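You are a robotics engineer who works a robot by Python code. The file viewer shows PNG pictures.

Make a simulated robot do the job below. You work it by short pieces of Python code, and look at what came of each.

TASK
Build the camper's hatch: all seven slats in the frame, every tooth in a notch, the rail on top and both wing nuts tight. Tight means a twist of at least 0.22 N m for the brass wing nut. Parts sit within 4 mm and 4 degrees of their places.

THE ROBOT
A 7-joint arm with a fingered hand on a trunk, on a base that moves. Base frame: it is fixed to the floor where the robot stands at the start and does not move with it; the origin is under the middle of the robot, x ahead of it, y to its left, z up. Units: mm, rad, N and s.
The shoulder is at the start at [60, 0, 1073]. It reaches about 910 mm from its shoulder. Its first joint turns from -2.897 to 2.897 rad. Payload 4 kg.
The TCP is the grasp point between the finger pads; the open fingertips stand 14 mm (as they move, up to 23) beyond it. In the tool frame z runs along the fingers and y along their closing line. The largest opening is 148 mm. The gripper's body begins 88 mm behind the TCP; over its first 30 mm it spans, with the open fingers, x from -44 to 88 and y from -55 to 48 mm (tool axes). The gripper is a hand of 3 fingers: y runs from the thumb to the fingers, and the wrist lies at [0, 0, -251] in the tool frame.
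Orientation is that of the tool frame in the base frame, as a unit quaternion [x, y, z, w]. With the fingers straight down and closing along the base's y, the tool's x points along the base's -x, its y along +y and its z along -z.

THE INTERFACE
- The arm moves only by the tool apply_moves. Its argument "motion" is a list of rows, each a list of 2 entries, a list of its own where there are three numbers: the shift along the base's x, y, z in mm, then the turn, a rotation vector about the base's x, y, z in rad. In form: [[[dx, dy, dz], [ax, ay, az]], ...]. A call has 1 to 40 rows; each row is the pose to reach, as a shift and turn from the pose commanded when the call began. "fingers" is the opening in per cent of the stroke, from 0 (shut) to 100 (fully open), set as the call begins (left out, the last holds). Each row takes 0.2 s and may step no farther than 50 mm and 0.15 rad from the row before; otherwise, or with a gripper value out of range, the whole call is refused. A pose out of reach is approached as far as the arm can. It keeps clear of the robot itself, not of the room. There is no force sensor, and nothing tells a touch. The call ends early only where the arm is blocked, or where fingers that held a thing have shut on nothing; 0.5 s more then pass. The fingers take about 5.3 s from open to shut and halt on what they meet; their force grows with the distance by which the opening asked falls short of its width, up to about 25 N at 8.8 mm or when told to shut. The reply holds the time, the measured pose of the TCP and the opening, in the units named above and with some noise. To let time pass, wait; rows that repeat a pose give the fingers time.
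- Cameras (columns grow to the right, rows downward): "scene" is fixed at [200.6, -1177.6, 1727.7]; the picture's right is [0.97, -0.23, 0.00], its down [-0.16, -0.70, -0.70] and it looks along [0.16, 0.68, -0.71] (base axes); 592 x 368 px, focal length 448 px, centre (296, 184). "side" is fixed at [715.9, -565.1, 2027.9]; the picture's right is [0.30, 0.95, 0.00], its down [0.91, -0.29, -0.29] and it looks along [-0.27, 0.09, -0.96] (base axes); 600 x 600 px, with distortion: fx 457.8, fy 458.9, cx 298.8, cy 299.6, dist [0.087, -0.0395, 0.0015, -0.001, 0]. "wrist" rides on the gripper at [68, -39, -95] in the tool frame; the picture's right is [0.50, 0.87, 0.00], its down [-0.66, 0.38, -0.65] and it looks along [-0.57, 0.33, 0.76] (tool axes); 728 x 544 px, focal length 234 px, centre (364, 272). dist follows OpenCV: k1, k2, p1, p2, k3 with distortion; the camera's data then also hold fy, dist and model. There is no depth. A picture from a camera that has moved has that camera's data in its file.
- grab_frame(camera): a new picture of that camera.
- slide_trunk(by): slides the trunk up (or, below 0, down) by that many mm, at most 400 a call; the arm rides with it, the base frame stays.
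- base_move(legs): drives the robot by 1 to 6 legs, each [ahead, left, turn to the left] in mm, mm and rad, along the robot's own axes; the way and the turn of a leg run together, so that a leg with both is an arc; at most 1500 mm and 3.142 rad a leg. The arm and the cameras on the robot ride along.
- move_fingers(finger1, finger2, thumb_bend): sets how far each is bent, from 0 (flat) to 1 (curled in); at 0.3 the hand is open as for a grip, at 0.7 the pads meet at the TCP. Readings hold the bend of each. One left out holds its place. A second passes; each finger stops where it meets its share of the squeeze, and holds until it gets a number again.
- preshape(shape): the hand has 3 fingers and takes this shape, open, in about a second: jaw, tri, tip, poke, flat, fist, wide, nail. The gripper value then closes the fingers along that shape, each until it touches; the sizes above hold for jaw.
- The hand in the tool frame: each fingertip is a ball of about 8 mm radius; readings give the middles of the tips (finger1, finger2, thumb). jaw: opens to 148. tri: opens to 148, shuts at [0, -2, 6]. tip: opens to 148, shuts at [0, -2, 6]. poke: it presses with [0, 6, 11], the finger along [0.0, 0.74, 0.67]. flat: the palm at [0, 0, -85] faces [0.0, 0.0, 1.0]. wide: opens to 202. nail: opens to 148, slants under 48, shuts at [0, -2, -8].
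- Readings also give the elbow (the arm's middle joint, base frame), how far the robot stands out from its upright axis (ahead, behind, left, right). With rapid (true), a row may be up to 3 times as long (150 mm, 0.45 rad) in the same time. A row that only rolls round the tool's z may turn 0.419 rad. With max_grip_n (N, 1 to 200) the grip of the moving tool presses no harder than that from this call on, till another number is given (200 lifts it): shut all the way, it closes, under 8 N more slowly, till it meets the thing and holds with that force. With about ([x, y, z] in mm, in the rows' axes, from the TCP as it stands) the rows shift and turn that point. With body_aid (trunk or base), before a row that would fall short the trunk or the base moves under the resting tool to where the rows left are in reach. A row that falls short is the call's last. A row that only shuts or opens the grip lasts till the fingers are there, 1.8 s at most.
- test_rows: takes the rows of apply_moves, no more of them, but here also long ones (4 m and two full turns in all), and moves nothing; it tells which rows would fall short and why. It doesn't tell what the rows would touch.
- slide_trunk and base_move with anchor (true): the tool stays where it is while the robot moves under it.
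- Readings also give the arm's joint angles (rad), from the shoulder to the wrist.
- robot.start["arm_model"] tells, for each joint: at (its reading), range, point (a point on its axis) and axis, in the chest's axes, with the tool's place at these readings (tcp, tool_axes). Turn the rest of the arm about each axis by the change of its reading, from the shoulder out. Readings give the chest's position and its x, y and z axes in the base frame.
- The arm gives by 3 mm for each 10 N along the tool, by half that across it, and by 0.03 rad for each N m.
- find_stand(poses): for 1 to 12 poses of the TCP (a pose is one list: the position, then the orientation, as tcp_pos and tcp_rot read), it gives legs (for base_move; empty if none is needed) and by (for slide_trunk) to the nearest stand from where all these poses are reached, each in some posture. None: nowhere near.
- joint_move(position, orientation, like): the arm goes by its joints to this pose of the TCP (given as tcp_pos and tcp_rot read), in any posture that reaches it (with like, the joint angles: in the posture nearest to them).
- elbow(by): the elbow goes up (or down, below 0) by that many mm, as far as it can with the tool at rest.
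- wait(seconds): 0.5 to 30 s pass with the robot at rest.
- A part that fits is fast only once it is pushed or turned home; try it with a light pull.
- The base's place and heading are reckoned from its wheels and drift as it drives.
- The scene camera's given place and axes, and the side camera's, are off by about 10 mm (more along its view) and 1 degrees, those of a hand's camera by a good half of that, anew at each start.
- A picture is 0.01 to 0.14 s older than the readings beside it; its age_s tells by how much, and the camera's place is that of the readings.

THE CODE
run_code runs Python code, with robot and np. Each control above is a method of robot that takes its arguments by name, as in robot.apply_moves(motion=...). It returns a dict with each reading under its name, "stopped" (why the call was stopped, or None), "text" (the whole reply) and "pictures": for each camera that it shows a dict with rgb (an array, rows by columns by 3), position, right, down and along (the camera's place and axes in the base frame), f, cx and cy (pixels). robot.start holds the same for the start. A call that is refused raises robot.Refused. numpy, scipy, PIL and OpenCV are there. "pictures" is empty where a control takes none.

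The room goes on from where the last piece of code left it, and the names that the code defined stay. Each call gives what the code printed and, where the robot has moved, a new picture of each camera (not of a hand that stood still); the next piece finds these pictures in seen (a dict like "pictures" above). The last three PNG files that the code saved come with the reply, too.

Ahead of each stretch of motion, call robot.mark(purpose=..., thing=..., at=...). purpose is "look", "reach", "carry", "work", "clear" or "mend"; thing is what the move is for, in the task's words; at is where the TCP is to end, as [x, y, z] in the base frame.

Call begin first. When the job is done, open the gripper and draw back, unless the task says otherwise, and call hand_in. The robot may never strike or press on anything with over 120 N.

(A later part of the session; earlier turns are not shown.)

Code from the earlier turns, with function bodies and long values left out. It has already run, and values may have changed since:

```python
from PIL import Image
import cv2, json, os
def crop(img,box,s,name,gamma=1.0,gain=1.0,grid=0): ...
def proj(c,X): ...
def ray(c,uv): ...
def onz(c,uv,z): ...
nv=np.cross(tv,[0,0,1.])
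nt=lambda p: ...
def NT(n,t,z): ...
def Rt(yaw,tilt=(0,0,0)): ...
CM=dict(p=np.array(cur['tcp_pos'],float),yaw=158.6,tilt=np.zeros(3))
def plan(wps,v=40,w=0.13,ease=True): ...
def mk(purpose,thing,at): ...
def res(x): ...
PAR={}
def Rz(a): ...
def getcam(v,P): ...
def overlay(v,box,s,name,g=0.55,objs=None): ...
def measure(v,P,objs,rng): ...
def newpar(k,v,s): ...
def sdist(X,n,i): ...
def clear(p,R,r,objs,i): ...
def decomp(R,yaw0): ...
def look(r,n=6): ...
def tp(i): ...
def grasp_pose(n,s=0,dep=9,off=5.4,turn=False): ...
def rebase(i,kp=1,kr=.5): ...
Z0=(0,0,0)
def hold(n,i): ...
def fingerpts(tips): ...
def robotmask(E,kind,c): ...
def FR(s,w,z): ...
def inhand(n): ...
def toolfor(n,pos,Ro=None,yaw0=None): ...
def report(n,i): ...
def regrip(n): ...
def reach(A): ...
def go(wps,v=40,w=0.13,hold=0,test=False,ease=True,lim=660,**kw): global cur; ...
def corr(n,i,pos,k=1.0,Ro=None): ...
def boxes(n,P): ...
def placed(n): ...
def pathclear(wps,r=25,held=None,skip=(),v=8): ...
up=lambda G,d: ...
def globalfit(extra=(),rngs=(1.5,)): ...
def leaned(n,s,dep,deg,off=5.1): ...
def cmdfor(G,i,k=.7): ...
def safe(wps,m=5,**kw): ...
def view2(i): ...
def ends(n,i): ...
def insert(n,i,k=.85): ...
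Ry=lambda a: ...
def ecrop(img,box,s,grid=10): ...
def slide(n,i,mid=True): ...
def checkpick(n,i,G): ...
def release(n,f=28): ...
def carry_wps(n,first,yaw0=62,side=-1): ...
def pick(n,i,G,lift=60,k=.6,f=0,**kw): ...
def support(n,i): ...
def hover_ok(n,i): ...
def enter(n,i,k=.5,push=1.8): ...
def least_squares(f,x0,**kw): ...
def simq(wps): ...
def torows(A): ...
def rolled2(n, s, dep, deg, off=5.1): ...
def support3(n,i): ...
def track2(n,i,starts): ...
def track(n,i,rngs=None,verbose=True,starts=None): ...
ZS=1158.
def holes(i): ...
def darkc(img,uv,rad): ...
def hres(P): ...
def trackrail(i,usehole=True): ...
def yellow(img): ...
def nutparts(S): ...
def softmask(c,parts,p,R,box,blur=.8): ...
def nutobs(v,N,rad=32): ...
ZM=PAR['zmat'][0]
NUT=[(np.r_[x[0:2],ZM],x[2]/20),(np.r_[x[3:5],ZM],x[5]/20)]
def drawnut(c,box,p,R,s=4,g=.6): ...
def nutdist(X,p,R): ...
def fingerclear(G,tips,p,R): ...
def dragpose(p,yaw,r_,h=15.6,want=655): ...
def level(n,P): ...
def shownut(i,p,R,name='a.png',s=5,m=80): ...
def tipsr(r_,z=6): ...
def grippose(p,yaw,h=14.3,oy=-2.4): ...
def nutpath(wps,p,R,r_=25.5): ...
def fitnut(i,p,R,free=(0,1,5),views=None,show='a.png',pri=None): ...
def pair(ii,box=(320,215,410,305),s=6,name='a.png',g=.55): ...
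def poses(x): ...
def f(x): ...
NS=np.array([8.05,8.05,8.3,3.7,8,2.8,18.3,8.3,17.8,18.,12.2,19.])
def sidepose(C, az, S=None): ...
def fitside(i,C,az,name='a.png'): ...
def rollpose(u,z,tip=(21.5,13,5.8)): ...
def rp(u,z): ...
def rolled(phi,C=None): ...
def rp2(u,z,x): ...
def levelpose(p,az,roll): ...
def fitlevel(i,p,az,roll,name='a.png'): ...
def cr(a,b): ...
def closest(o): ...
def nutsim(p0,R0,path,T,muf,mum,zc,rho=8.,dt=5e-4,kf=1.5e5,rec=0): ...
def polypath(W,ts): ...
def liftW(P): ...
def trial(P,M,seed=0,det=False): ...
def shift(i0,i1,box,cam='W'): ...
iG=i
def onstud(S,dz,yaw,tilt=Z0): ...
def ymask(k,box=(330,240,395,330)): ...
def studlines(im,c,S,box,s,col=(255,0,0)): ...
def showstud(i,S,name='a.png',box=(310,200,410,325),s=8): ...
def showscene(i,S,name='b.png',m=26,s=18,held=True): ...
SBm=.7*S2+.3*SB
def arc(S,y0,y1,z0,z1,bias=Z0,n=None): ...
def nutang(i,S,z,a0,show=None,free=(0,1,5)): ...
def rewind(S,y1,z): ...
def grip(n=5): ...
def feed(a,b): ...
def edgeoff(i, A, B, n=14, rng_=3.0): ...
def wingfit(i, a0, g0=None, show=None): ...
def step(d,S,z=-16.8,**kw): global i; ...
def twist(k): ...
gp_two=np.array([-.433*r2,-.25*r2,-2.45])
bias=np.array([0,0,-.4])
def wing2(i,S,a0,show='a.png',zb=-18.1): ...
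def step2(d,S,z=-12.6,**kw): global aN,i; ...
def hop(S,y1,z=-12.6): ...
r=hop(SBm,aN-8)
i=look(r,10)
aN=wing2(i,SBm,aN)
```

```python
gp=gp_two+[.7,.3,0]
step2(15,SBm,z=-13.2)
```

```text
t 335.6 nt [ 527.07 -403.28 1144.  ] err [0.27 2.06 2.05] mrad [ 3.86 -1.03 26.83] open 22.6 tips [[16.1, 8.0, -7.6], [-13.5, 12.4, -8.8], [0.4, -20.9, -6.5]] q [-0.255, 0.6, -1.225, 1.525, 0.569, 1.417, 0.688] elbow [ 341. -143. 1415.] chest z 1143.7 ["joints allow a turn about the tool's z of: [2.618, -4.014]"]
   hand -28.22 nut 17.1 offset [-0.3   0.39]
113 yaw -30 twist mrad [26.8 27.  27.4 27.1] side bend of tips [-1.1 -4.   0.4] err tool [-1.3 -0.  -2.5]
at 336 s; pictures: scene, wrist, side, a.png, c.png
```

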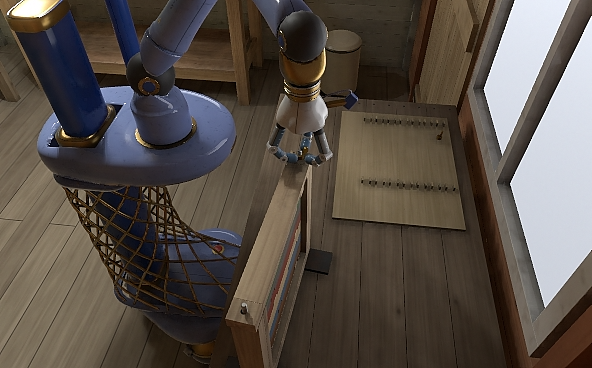

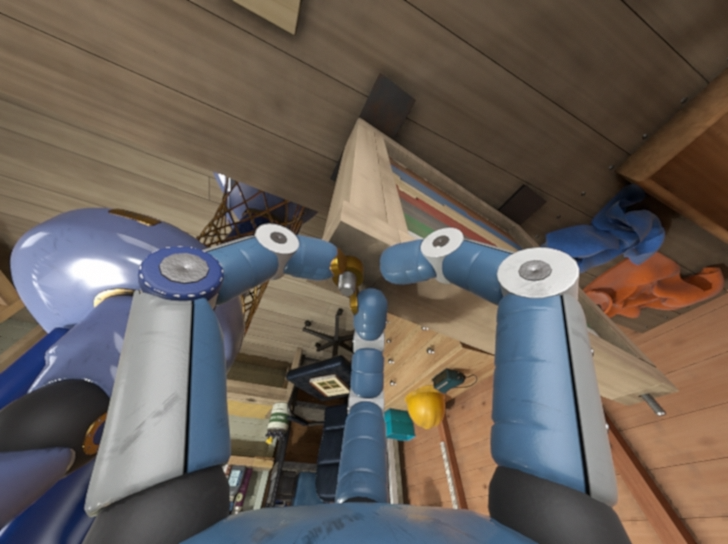

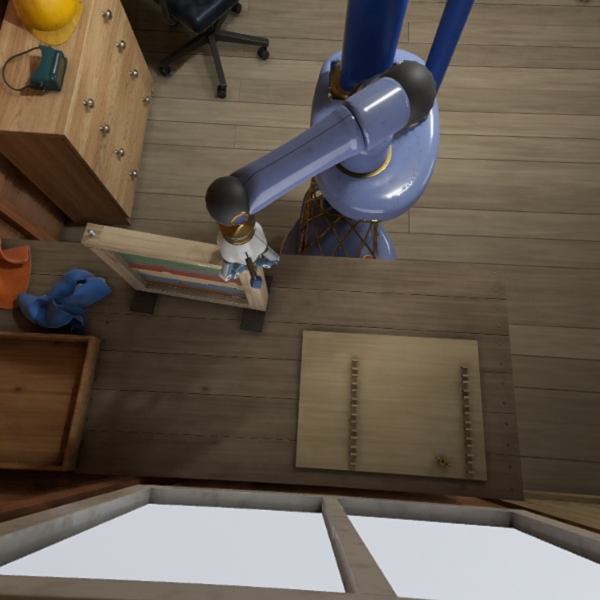

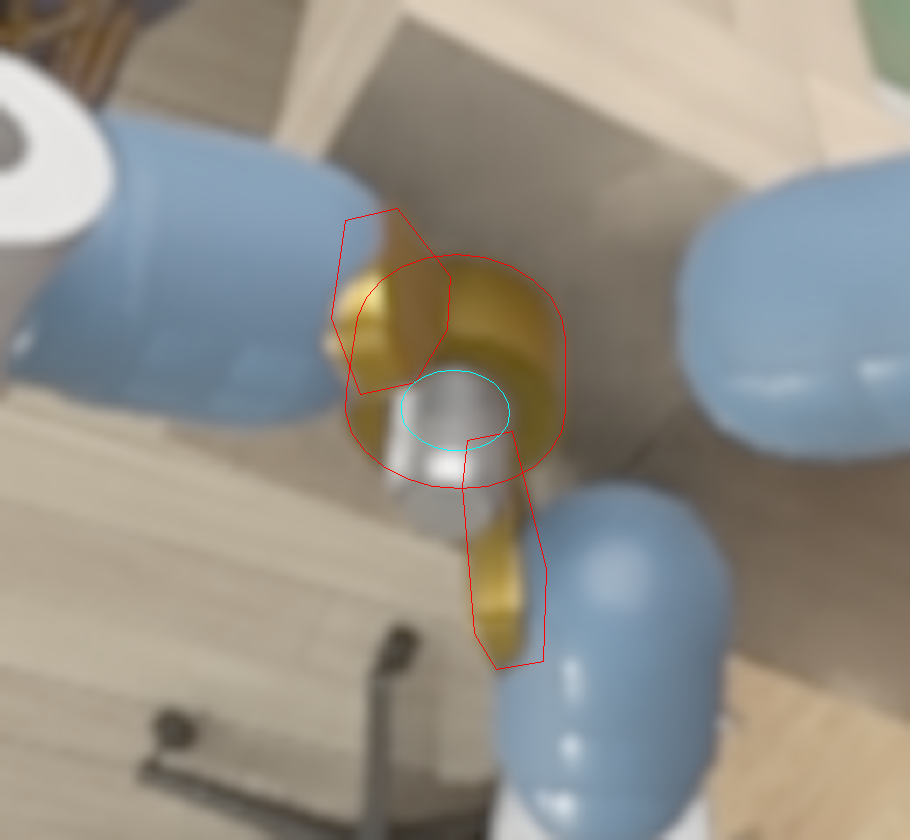

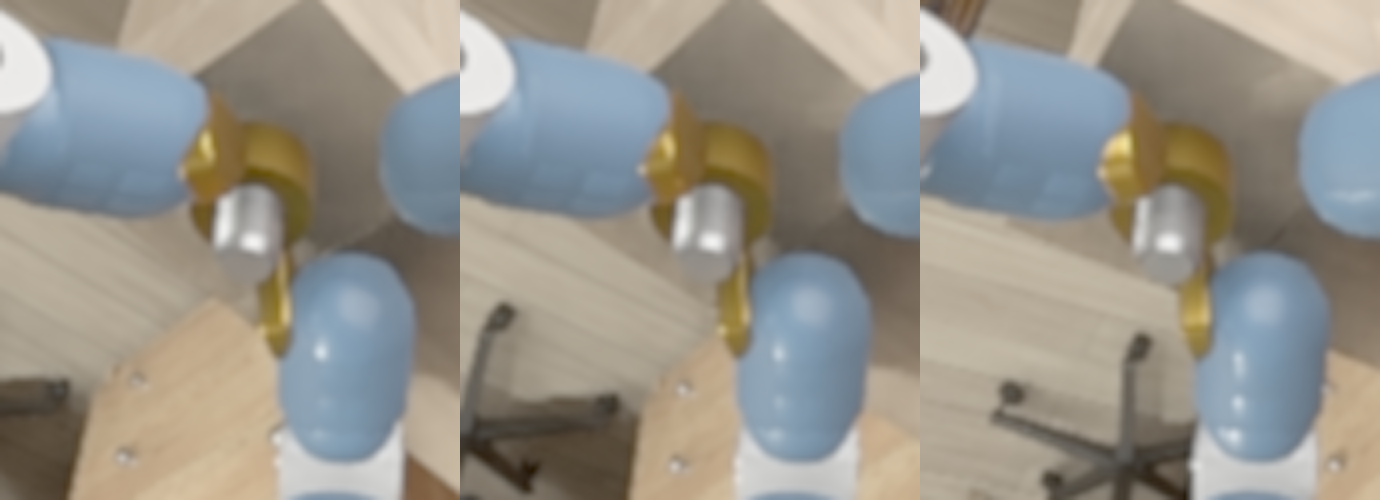

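```python
aB=aN; iTB=i
p,a=NUT[1]; r3=47
for yw in (39.1,55,70):
    D2,deg,d2=dragpose(p,yw,r3); Rg=Rt(*D2[1:]); print(yw,deg,fingerclear(D2,tipsr(r3),p,Rz(a)).round(1).tolist(),[nt(D2[0]+Rg@t_).round() for t_ in np.array(tipsr(r3))])
c=getcam(('D',i),PAR); im=crop(c['rgb'],(280,400,560,540),4,None,.6)
cs=getcam(('S',i),PAR); im2=crop(cs['rgb'],(400,70,540,210),4,None,.6)
for n_,col in ((960,(255,0,0)),(1000,(0,255,0))):
    for z in (825,900):
        Q=np.array([NT(n_,-200,z),NT(n_,200,z)]); cv2.polylines(im,[((proj(c,Q)-[280,400])*4).astype(np.int32)],False,col,1); cv2.polylines(im2,[((proj(cs,Q)-[400,70])*4).astype(np.int32)],False,col,1)
Image.fromarray(np.hstack([im,im2])).save('a.png')
```

```text
39.1 41.25 [[72.3, 66.5, 74.9, 59.1], [66.8, 77.7, 63.2, 20.2], [0.2, 1.8, 0.8, 7.6]] [array([962.,  61., 898.]), array([935.,  -6., 859.]), array([899.,  66., 847.])]
55 42.5 [[73.0, 62.7, 77.5, 62.6], [68.6, 75.7, 66.7, 34.7], [0.2, 1.8, 0.3, 7.6]] [array([957.,  82., 902.]), array([947.,   6., 874.]), array([899.,  66., 847.])]
70 43.25 [[72.8, 60.0, 79.7, 61.6], [70.3, 72.7, 69.6, 46.7], [0.2, 1.8, -0.1, 7.6]] [array([948., 102., 901.]), array([955.,  22., 886.]), array([899.,  66., 847.])]
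at 336 s; pictures: a.png
```

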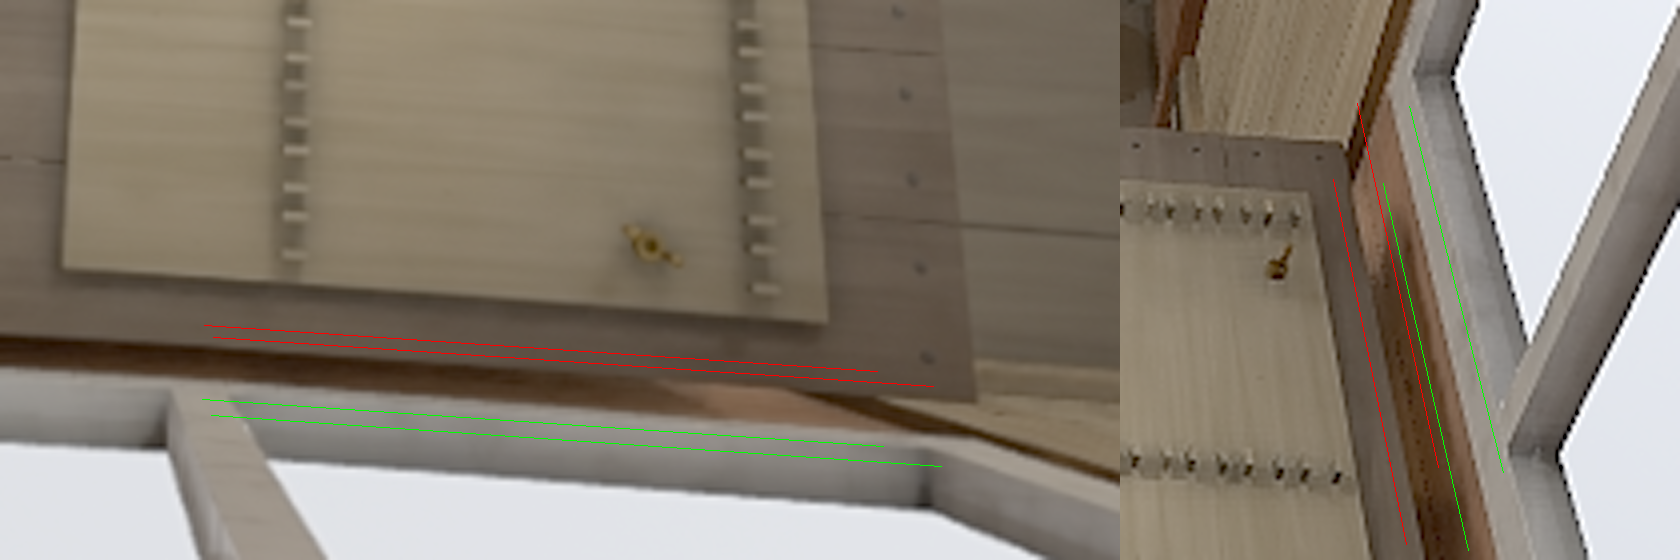

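```python
def nzline(c,uv):
    o=nt(c['position']); d=ray(c,uv); return np.array([o[0],o[2]]),np.array([d[:2]@nv[:2],d[2]])
for ud,us in (((430,500),(480,127.5)),((300,492.5),(493,175))):
    (o1,e1),(o2,e2)=nzline(c,ud),nzline(cs,us); s_=np.linalg.solve(np.c_[e1,-e2],o2-o1); print(o1+s_[0]*e1)
r3=46; D2,deg,d2=dragpose(p,62,r3); Rg=Rt(*D2[1:]); print(deg,[[nt(D2[0]+Rg@x).round().tolist() for x in f_[1:]] for f_ in fingerpts(tipsr(r3))])
y0=CM['yaw']; H2=(D2[0]+[0,0,20]-6*d2,D2[1],D2[2])
wps=[(onstud(SBm,-12,y0+14)[0],y0+14,Z0),(onstud(SBm,0,y0+30)[0],y0+30,Z0),(onstud(SBm,35,y0+42)[0],y0+42,Z0),(NT(600,-290,1190),y0+62,.2*D2[2]),(NT(780,-40,1010),55,.75*D2[2]),(H2[0]+[0,0,30]-18*d2,D2[1],D2[2]),H2]
go(wps,test=True); print(simq(wps)[::8])
```

```text
[974.38 951.41]
[975.6  952.74]
42.75 [[[922.0, 89.0, 945.0], [940.0, 92.0, 921.0], [952.0, 91.0, 900.0]], [[920.0, -5.0, 918.0], [938.0, 3.0, 896.0], [950.0, 14.0, 879.0]], [[855.0, 59.0, 878.0], [880.0, 62.0, 862.0], [899.0, 66.0, 847.0]]]
26 reach 648.0 every row is in reach
fingertips at the last pose, as now bent (base frame): [[889.0, -267.0, 916.0], [880.0, -295.0, 911.0], [865.0, -267.0, 892.0]]
[[-0.26  0.6  -1.22  1.53  0.57  1.41  0.68]
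 [-0.23  0.56 -1.15  1.52  0.51  1.4   0.41]
 [-0.2   0.5  -1.1   1.43  0.44  1.48  0.15]
 [-0.29  0.44 -1.03  1.45  0.43  1.43  0.02]
 [-0.4   0.41 -0.98  1.47  0.46  1.34  0.03]
 [-0.5   0.41 -0.91  1.52  0.51  1.18  0.01]
 [-0.56  0.46 -0.84  1.6   0.6   0.98 -0.04]
 [-0.57  0.55 -0.73  1.63  0.72  0.78 -0.12]
 [-0.55  0.67 -0.61  1.58  0.85  0.6  -0.21]
 [-0.51  0.83 -0.5   1.43  0.94  0.47 -0.29]
 [-0.49  1.03 -0.45  1.17  0.98  0.39 -0.29]
 [-0.45  1.35 -0.56  0.72  0.94  0.47 -0.08]]
at 336 s; pictures: scene, wrist, side
```

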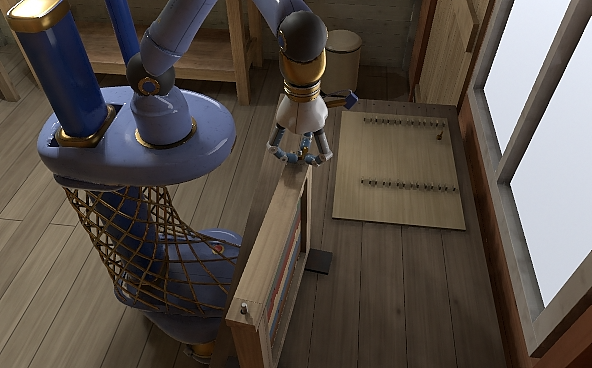

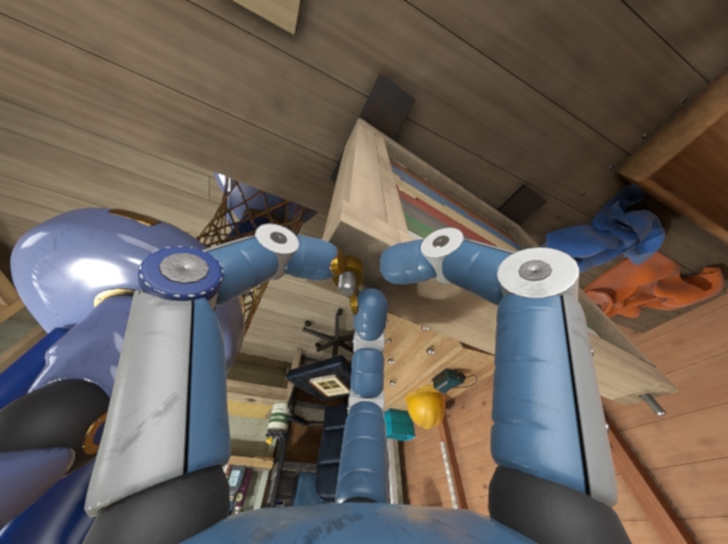

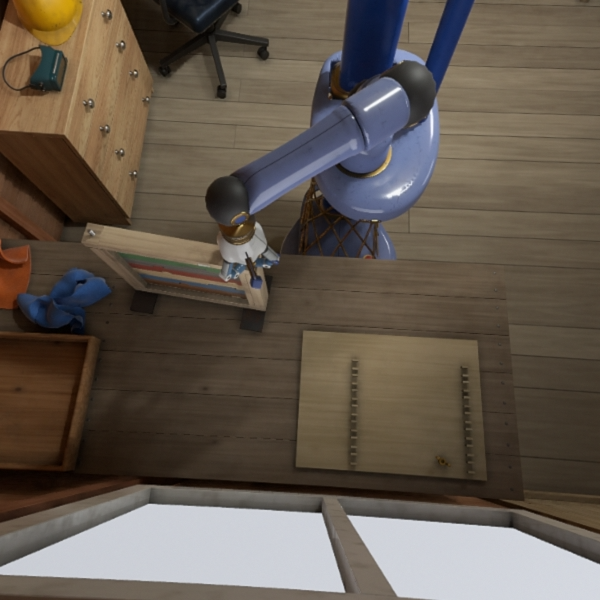

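```python
r3=46.5; D2,deg,d2=dragpose(p,51,r3); H2=(D2[0]+[0,0,19]-6*d2,D2[1],D2[2])
w1=wps[:3]; mk('clear','wing nut',w1[-1][0]); r=go(w1,v=25,w=.14,fingers=28)
mk('reach','wing nut',D2[0])
r=go([(NT(610,-280,1190),y0+62,.2*D2[2]),(NT(780,-40,1010),48,.75*D2[2]),(H2[0]+[0,0,30]-20*d2,D2[1],D2[2]),H2],v=42,fingers=(2*r3-16)/1.48)
i=look(r,10); q2,Q2=fitnut(i,p,Rz(a),views=[('W',i)]); print(q2-p,np.degrees(np.arctan2(Q2[1,0],Q2[0,0])))
cs=getcam(('S',i),PAR); u=proj(cs,p)[0].astype(int); Image.fromarray(drawnut(cs,(u[0]-35,u[1]-35,u[0]+35,u[1]+15),q2,Q2,14)).save('b.png')
```

```text
t 337.7 nt [ 527.01 -397.2  1191.4 ] err [-1.56  2.97  0.85] mrad [0.   0.   1.12] open 40.6 tips [[24.5, 13.8, -8.0], [-24.4, 14.4, -7.9], [-0.3, -27.4, -8.4]] q [-0.194, 0.482, -1.086, 1.412, 0.424, 1.499, 0.106] elbow [ 310. -159. 1434.] chest z 1142.3 ["joints allow a turn about the tool's z of: [3.316, -3.316]"]
t 342.1 nt [924.97  45.81 898.5 ] err [ 0.9  -0.59  2.64] mrad [ 4.24  2.44 -0.55] open 76.9 tips [[40.3, 23.0, 6.2], [-40.4, 23.4, 6.0], [-0.6, -47.9, 6.0]] q [-0.429, 1.396, -0.597, 0.651, 0.967, 0.511, 0.133] elbow [ 454.  -39. 1173.] chest z 1142.0 ["joints allow a turn about the tool's z of: [2.967, -3.665]"]
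fit [ 0.3   0.28 -0.62] cost 202.8 199.8
[0.3  0.28 0.  ] 37.29796127887195
at 342 s; pictures: scene, wrist, side, a.png, b.png
```

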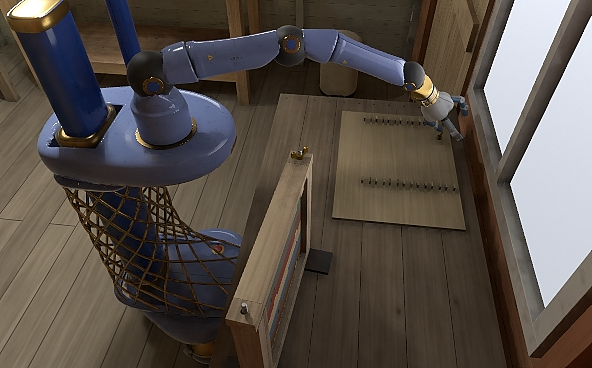

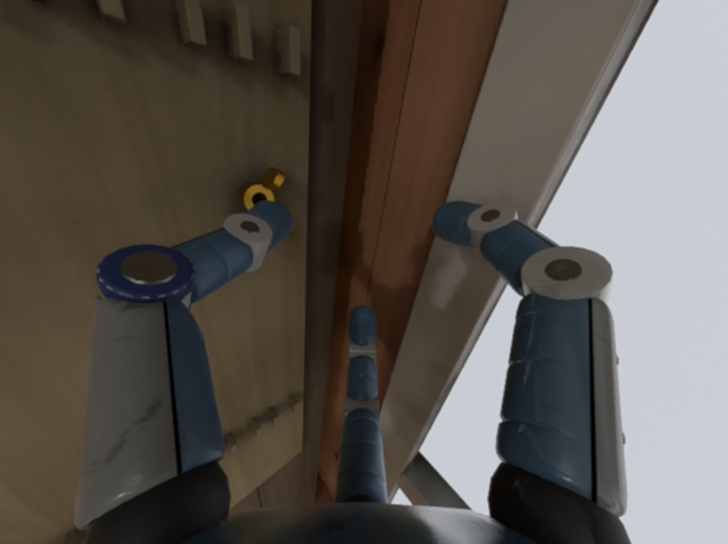

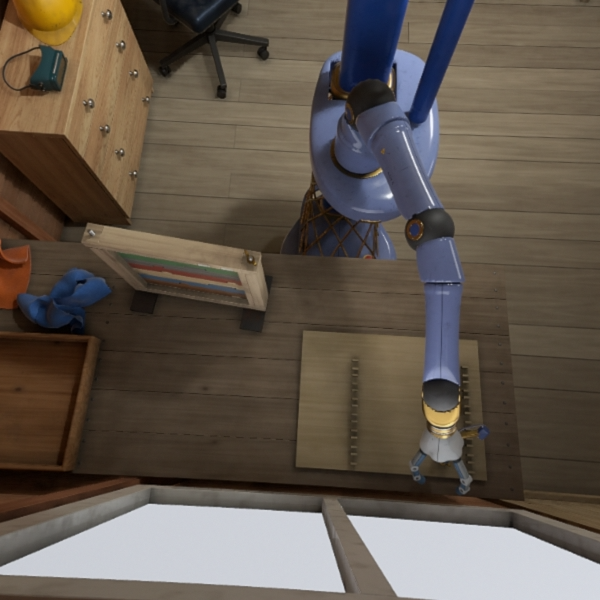

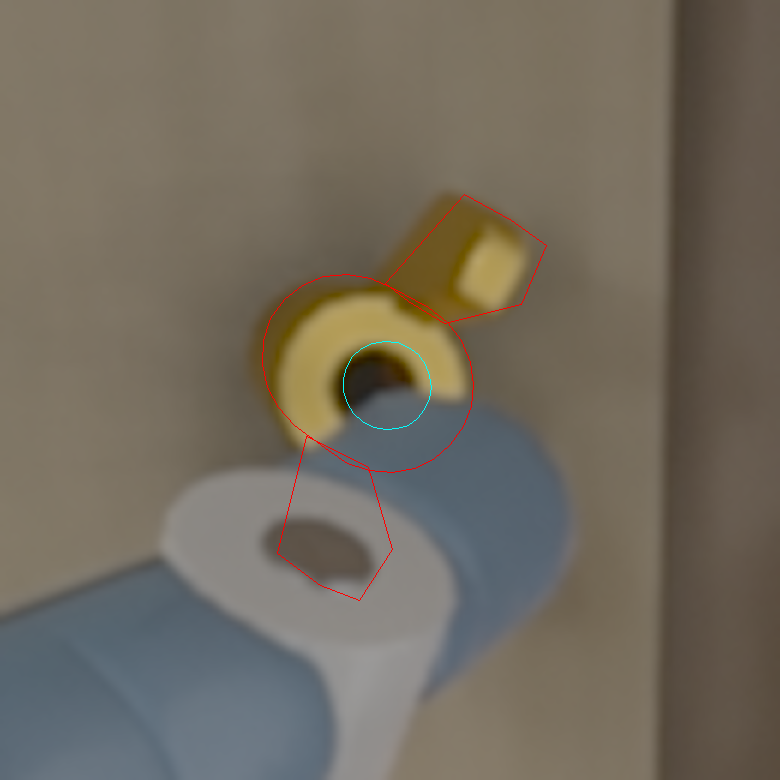

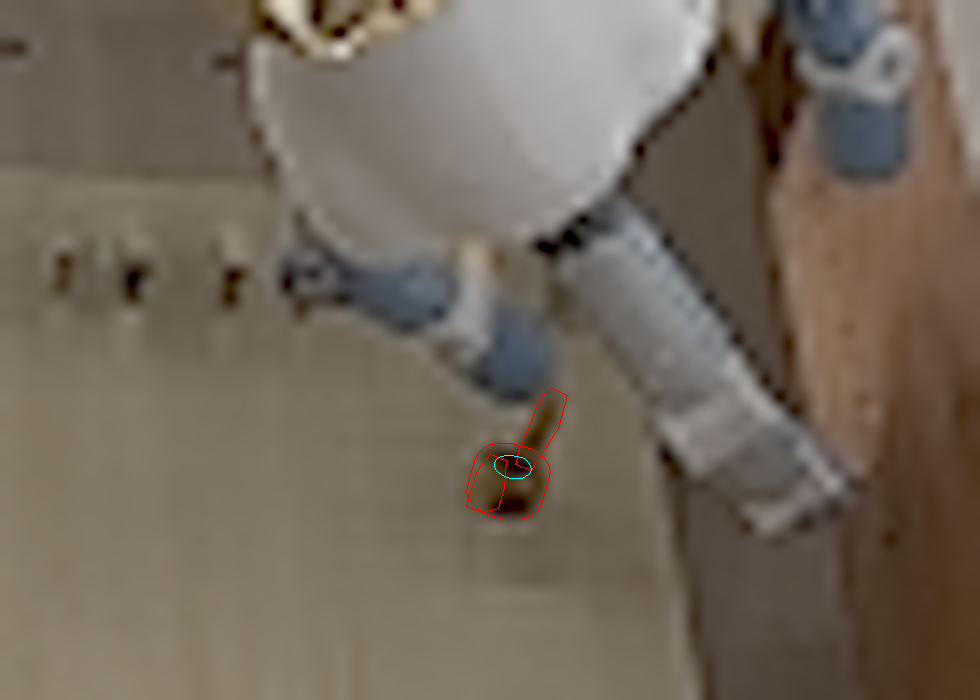

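```python
c=getcam(('W',i),PAR); q2=onz(c,proj(c,q2+[0,0,NS[2]])[0]+[-2.3,.5],ZM+NS[2])-[0,0,NS[2]]; print(q2-p); q2=.75*q2+.25*p; i2h=i
ax2=np.cross(d2,[0,0,1.]); th=np.array([-.3,-47.2,6.])
def dpose(L,dg,dz=-2.2,k=.6):
    tl=np.radians(dg)*ax2; return cmdfor((q2-L*d2+[0,0,15.5+dz]-Rt(51,tl)@th,51,tl),i2h,k)
r=go([dpose(1,deg,8),dpose(0,deg,3),dpose(0,deg)],v=6)
mk('work','wing nut',dpose(152,28)[0])
r=go([dpose(35,deg-2)],v=9)
i=look(r,8); shownut(i,q2-35*d2,Q2,'a.png',6,65); P_,R_=tp(i); print(P_+R_@th-(q2-35*d2))
print(simq([dpose(95,35),dpose(152,28)])[::2])
```

```text
[-0.95  0.54  0.  ]
t 343.8 nt [928.15  49.26 875.2 ] err [-0.23  1.12  1.56] mrad [ 8.2   4.8  -0.24] open 75.6 tips [[40.3, 23.0, 6.2], [-40.4, 23.4, 6.0], [-0.3, -44.7, 5.7]] q [-0.41, 1.471, -0.611, 0.555, 0.953, 0.515, 0.185] elbow [ 458.  -42. 1147.] chest z 1142.1 ["joints allow a turn about the tool's z of: [2.793, -3.491]"]
t 345.4 nt [895.14  37.05 874.3 ] err [-1.59 -1.24  1.55] mrad [ 2.33  3.13 -3.22] open 77.4 tips [[40.3, 23.0, 6.2], [-40.4, 23.4, 6.0], [-0.4, -45.9, 5.0]] q [-0.45, 1.297, -0.475, 0.902, 1.002, 0.394, -0.044] elbow [ 447.  -31. 1200.] chest z 1142.1 ["joints allow a turn about the tool's z of: [3.142, -4.014]"]
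[-1.93 -1.   14.54]
[[-0.46  1.28 -0.46  0.95  1.01  0.38 -0.07]
 [-0.46  1.22 -0.43  1.05  1.01  0.36 -0.12]
 [-0.47  1.17 -0.41  1.14  1.02  0.36 -0.15]
 [-0.48  1.13 -0.41  1.22  1.01  0.36 -0.17]
 [-0.49  1.09 -0.42  1.28  1.    0.37 -0.17]
 [-0.51  1.07 -0.44  1.34  0.98  0.4  -0.15]]
at 345 s; pictures: scene, wrist, side, a.png
```

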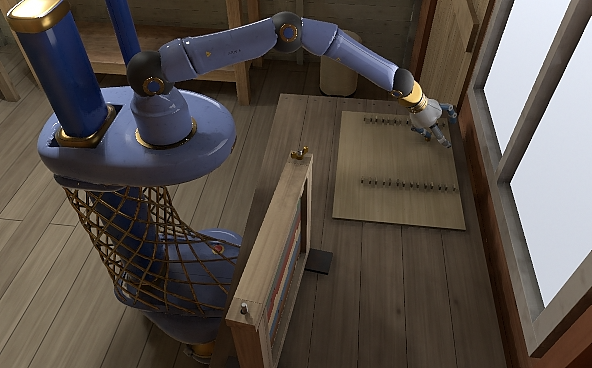

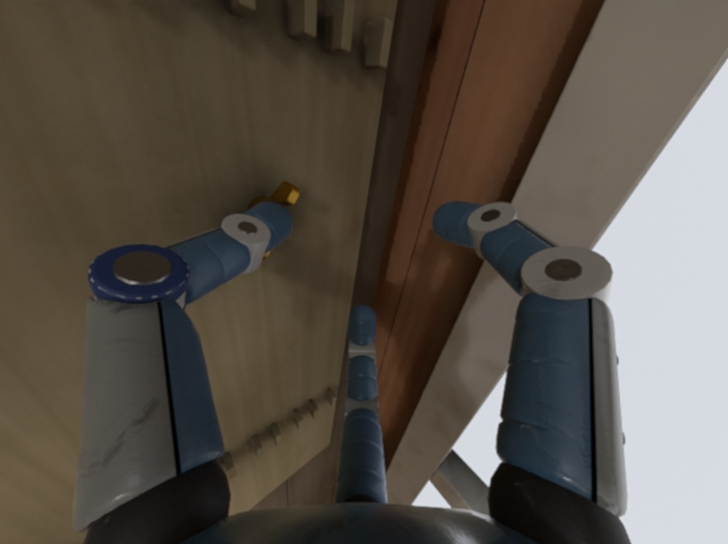

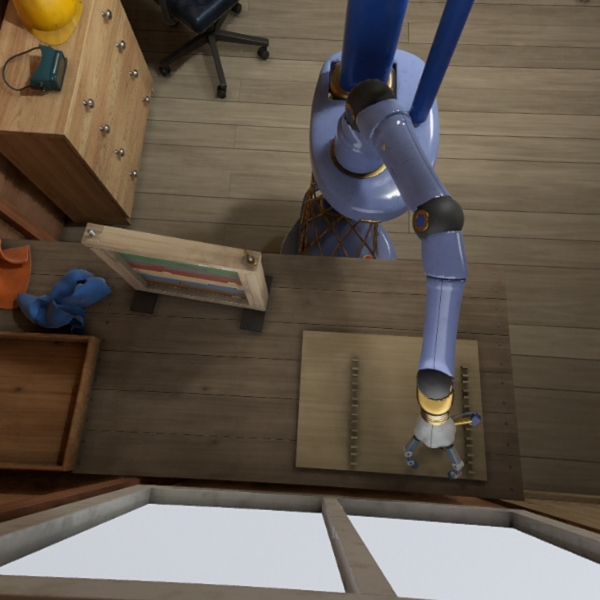

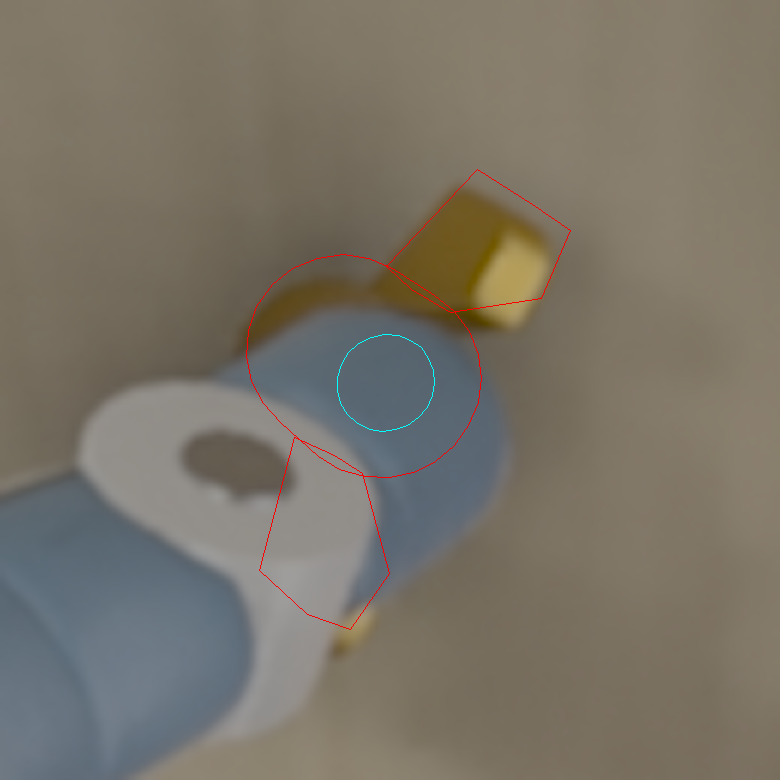

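```python
r=go([dpose(95,35),dpose(153,29)],v=12)
i=look(r,8); pn=q2-153*d2+[-1.5,-1,0]; shownut(i,pn,Q2,'a.png',6,65)
yw=37.3; Hh=grippose(pn,yw,26,-1.6)
wps=[(CM['p']+[0,0,13],None,CM['tilt']*.96),(.5*Hh[0]+.5*CM['p']+[0,0,14],44,CM['tilt']*.5),Hh]
A=plan(wps,10,.07)
for k,a_ in enumerate(A):
    r_=max(25.8,46.5-2.8*(k+1)); print(k,r_,fingerclear((a_[:3],a_[3],a_[4:]),tipsr(r_),pn,Q2).min(0).round(1))
print(reach(A).max(),reach(np.array([np.r_[pn-[0,0,3],yw,0,0,0]])))
```

```text
t 348.3 nt [788.33   7.62 869.9 ] err [0.44 0.34 2.78] mrad [ 7.39 -0.69  1.9 ] open 76.1 tips [[40.3, 23.0, 6.2], [-40.4, 23.4, 6.0], [-0.2, -44.8, 5.8]] q [-0.515, 1.037, -0.431, 1.396, 1.018, 0.389, -0.204] elbow [ 412.  -21. 1288.] chest z 1142.4 ["joints allow a turn about the tool's z of: [3.316, -4.363]"]
0 43.7 [1.  0.2 4.2 9.3]
1 40.9 [11.5  5.2  9.6 19.8]
2 38.1 [13.8  6.7 10.5 22.1]
3 35.3 [15.5  8.1 11.4 23.7]
4 32.5 [16.7  9.2 12.2 25. ]
5 29.700000000000003 [17.4 10.3 12.9 25.7]
6 26.900000000000002 [17.1 10.9 13.  25.4]
7 25.8 [15.3 11.2 12.8 23.3]
8 25.8 [13.2 12.5 13.4 19.9]
9 25.8 [11.8 10.1  9.8 15.6]
10 25.8 [11.7  6.7  6.6 13. ]
11 25.8 [11.7  5.6  5.6 12. ]
641.843166774934 [642.98]
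at 348 s; pictures: scene, wrist, side, a.png
```

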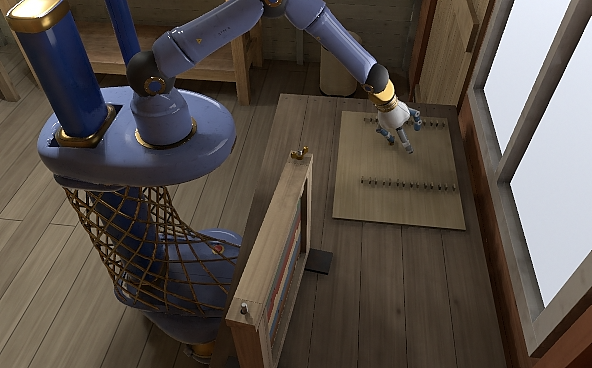

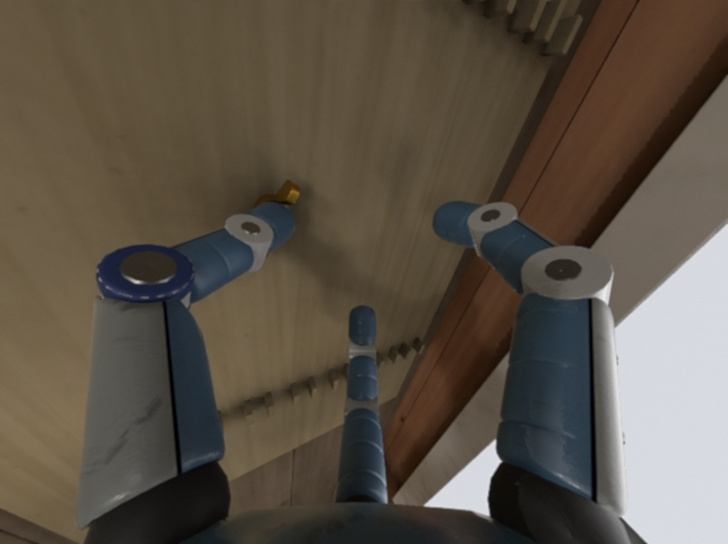

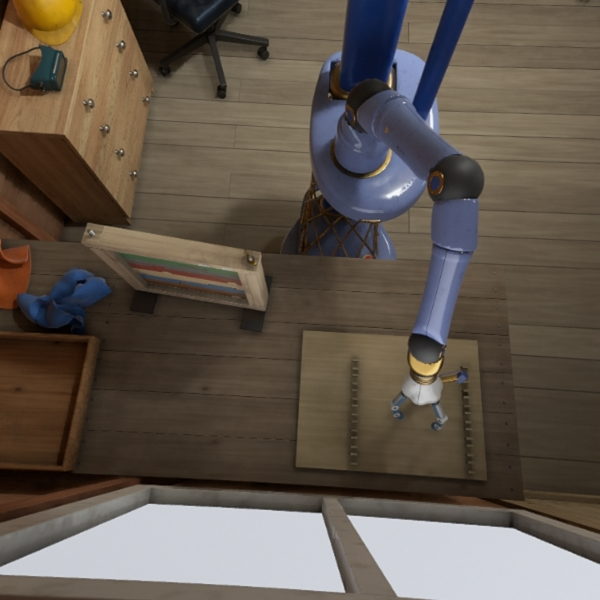

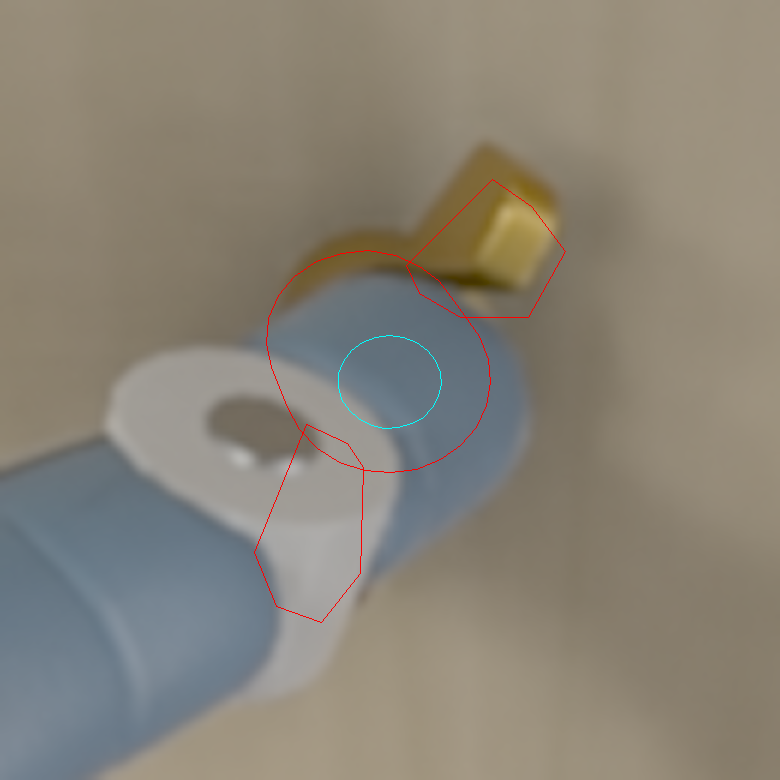

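```python
pn=pn+[1,1.5,0]; yw=42; Hh=grippose(pn,yw,17,-1.6); mk('reach','wing nut',pn-[0,0,2])
r=go([(CM['p']+[0,0,13],None,CM['tilt']*.96)],v=9,ease=False)
r=go([(.5*Hh[0]+.5*CM['p']+[0,0,10],46,CM['tilt']*.5),Hh],v=10,w=.07,fingers=24)
i=look(r,10); p4,R4=fitnut(i,pn,Rz(np.radians(yw))); print(p4,nt(p4),np.degrees(np.arctan2(R4[1,0],R4[0,0])))
```

```text
t 349.2 nt [786.84   6.2  881.7 ] err [-1.46 -0.46  1.58] mrad [ 1.38 -2.18  2.3 ] open 78.1 tips [[40.3, 23.0, 6.2], [-40.4, 23.4, 6.0], [0.0, -48.0, 5.7]] q [-0.541, 1.025, -0.476, 1.388, 0.981, 0.44, -0.15] elbow [ 406.  -17. 1291.] chest z 1142.4 ["joints allow a turn about the tool's z of: [3.316, -4.363]"]
t 351.6 nt [752.35  22.94 848.9 ] err [ 0.29 -0.08  0.85] mrad [ 1.15  2.58 -0.99] open 34.2 tips [[21.8, 13.7, -8.2], [-22.2, 12.8, -8.2], [0.1, -25.8, -7.8]] q [-0.517, 1.363, -0.691, 0.721, 0.726, 1.227, 0.518] elbow [ 440.  -15. 1183.] chest z 1142.4 ["joints allow a turn about the tool's z of: [2.618, -3.665]"]
fit [-3.29  4.36  0.26] cost 607.8 134.7
[ 706.85 -239.97  831.05] [746.    26.56 831.05] 42.75226773520956
at 352 s; pictures: scene, wrist, side, a.png
```

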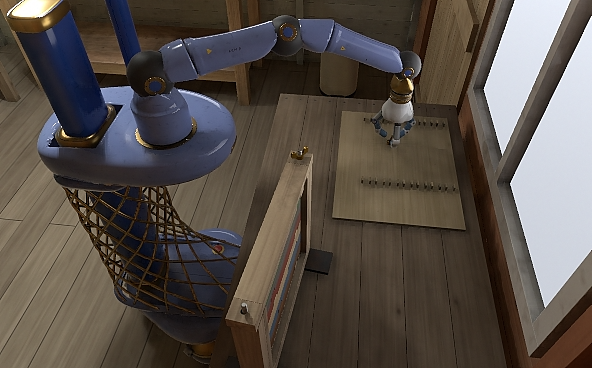

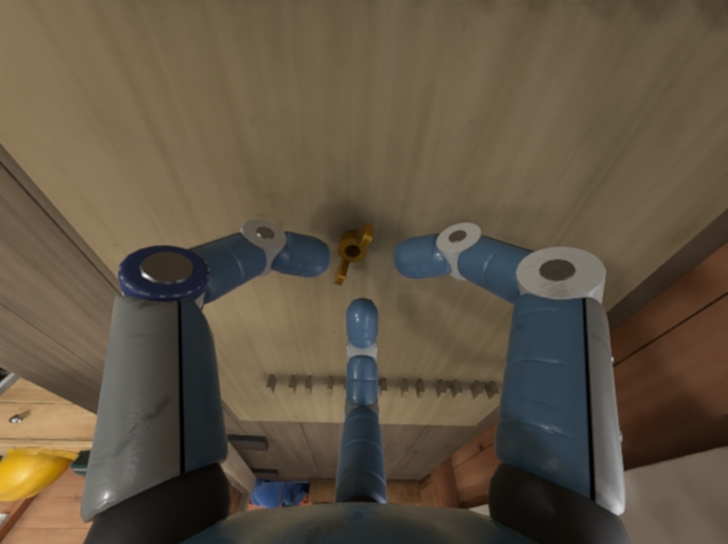

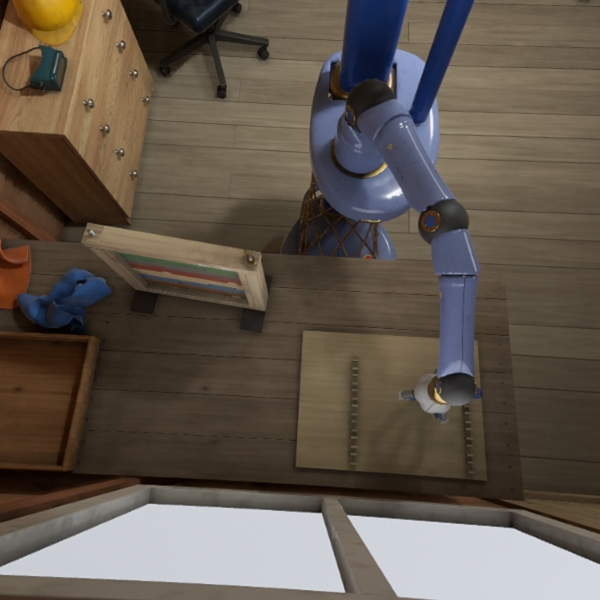

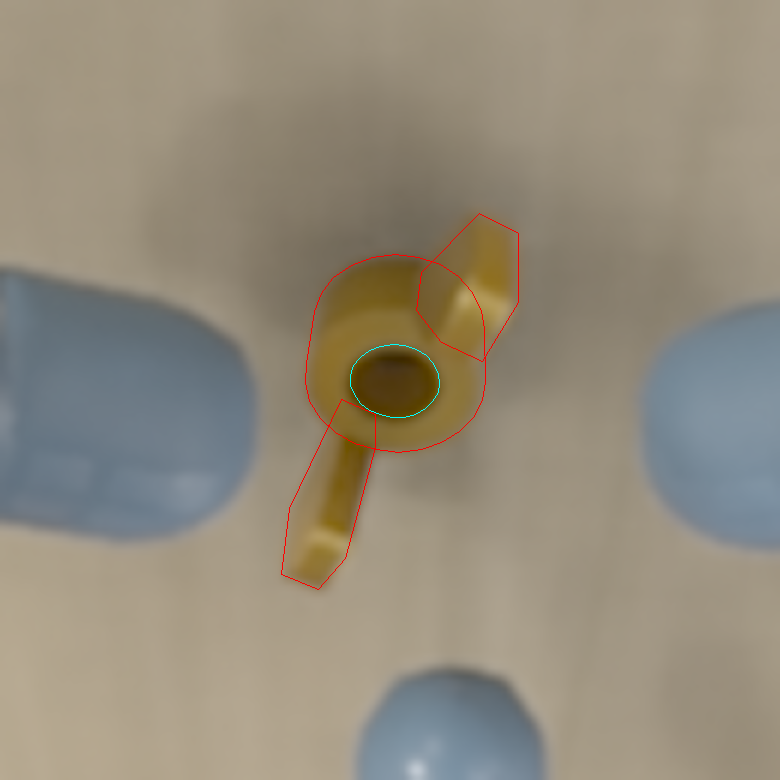

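```python
yw=np.degrees(np.arctan2(R4[1,0],R4[0,0]))-1; Gg=grippose(p4,yw,-3.3,-1.8); Gc=cmdfor(Gg,i,.6); Gc[0][2]=827.0
r=go([up(Gc,12),up(Gc,5),Gc],v=6)
i=look(r,10); p6,R6=fitnut(i,p4,R4,show=None); P_,R_=tp(i); print('in tool',(p6-P_)@R_,P_-Gc[0]); pair([iG-1,i],(290,225,440,335),4,'b.png')
print('nut',shift(iG-1,i,(338,246,390,292)),'thumb',shift(iG-2,i,(290,228,335,282)),'f1',shift(iG-2,i,(390,230,440,284)))
```

```text
t 353.3 nt [747.54  25.18 828.5 ] err [-0.69 -0.53  1.5 ] mrad [4.35 4.32 2.47] open 34.8 tips [[21.8, 13.7, -8.2], [-22.2, 12.8, -8.2], [0.1, -24.8, -8.2]] q [-0.524, 1.386, -0.677, 0.74, 0.73, 1.185, 0.515] elbow [ 441.  -11. 1176.] chest z 1142.4 ["joints allow a turn about the tool's z of: [2.618, -3.84]"]
fit [-0.64 -0.6  -0.4 ] cost 229.6 219.9
in tool [ 0.12 -1.86 -2.67] [-1.13 -0.75  1.38]
nut (array([ 1.09, -0.36]), 0.754) thumb (array([26.41, 17.19]), 0.561) f1 (array([-0.49,  1.92]), 0.791)
at 353 s; pictures: scene, wrist, side, b.png
```

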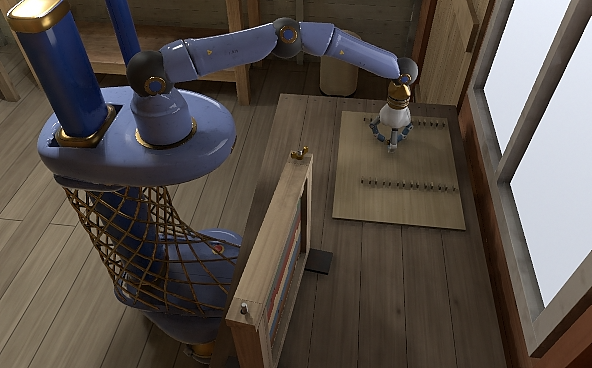

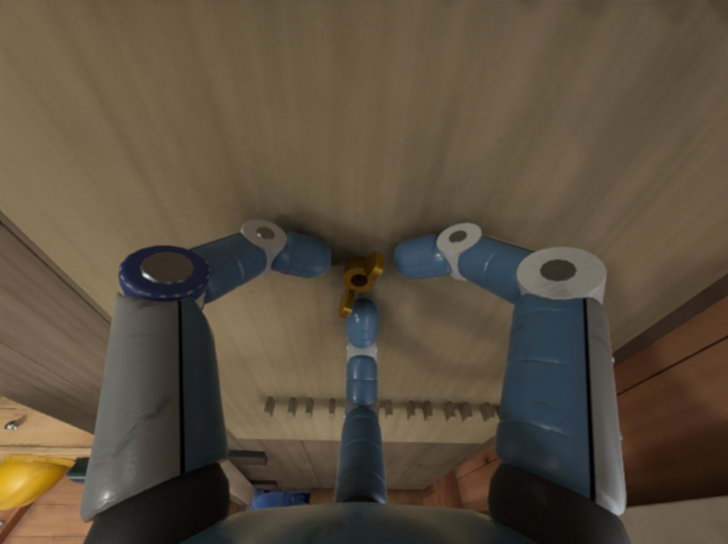

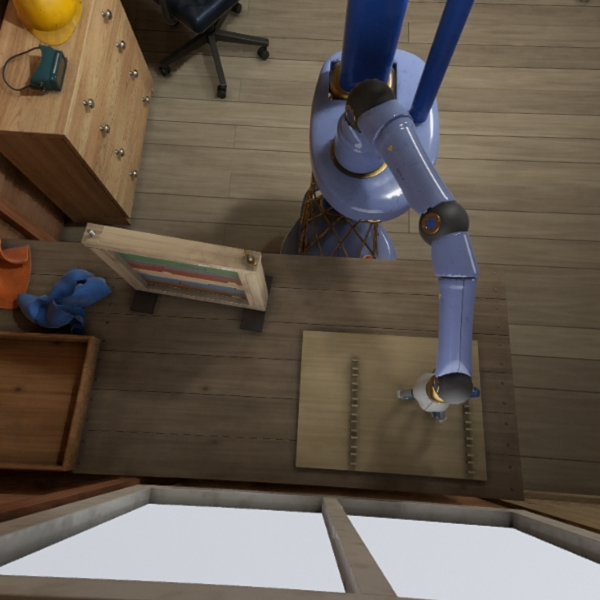

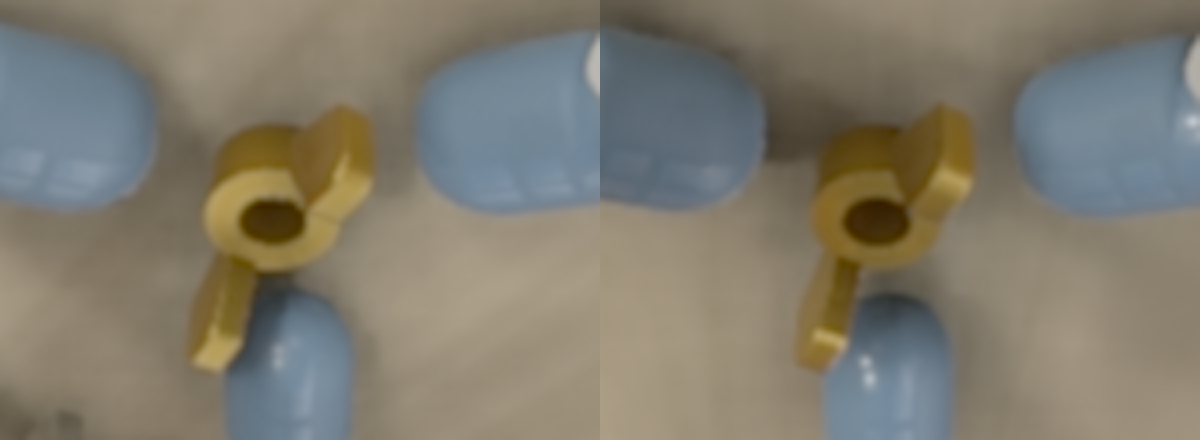

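```python
r=grip(5); iG2=look(r,8)
SA=FR(-167,0,ZS); mk('carry','wing nut',SA-[0,0,15])
r=go([up(Gc,5)],v=5)
i=look(r,10); pair([iG,iG2,i],(325,238,400,327),6,'b.png'); print(wingfit(iG,2),wingfit(iG2,2),wingfit(i,2))
```

```text
t 355.3 nt [748.61  24.63 829.3 ] err [ 0.11 -1.43  2.3 ] mrad [1.77 5.47 2.46] open 13.8 tips [[12.3, 7.9, -9.3], [-9.6, 5.5, -8.5], [0.4, -15.6, -8.4]] q [-0.522, 1.386, -0.677, 0.738, 0.73, 1.185, 0.515] elbow [ 441.  -11. 1176.] chest z 1142.4 ["joints allow a turn about the tool's z of: [2.618, -3.84]"]
t 355.9 nt [747.15  23.96 832.7 ] err [-1.49 -1.53  0.7 ] mrad [4.35 4.32 2.47] open 13.7 tips [[12.2, 6.3, -9.2], [-9.6, 5.5, -8.5], [0.4, -15.6, -8.4]] q [-0.527, 1.372, -0.677, 0.756, 0.728, 1.185, 0.511] elbow [ 440.  -15. 1182.] chest z 1142.4 ["joints allow a turn about the tool's z of: [2.618, -3.84]"]
(np.float64(4.383336835898167), array([-1.79, -2.16])) (np.float64(-8.879598531989457), array([ 1.34, -2.14])) (np.float64(-7.887545192380884), array([ 1.58, -2.23]))
at 356 s; pictures: scene, wrist, side, b.png
```

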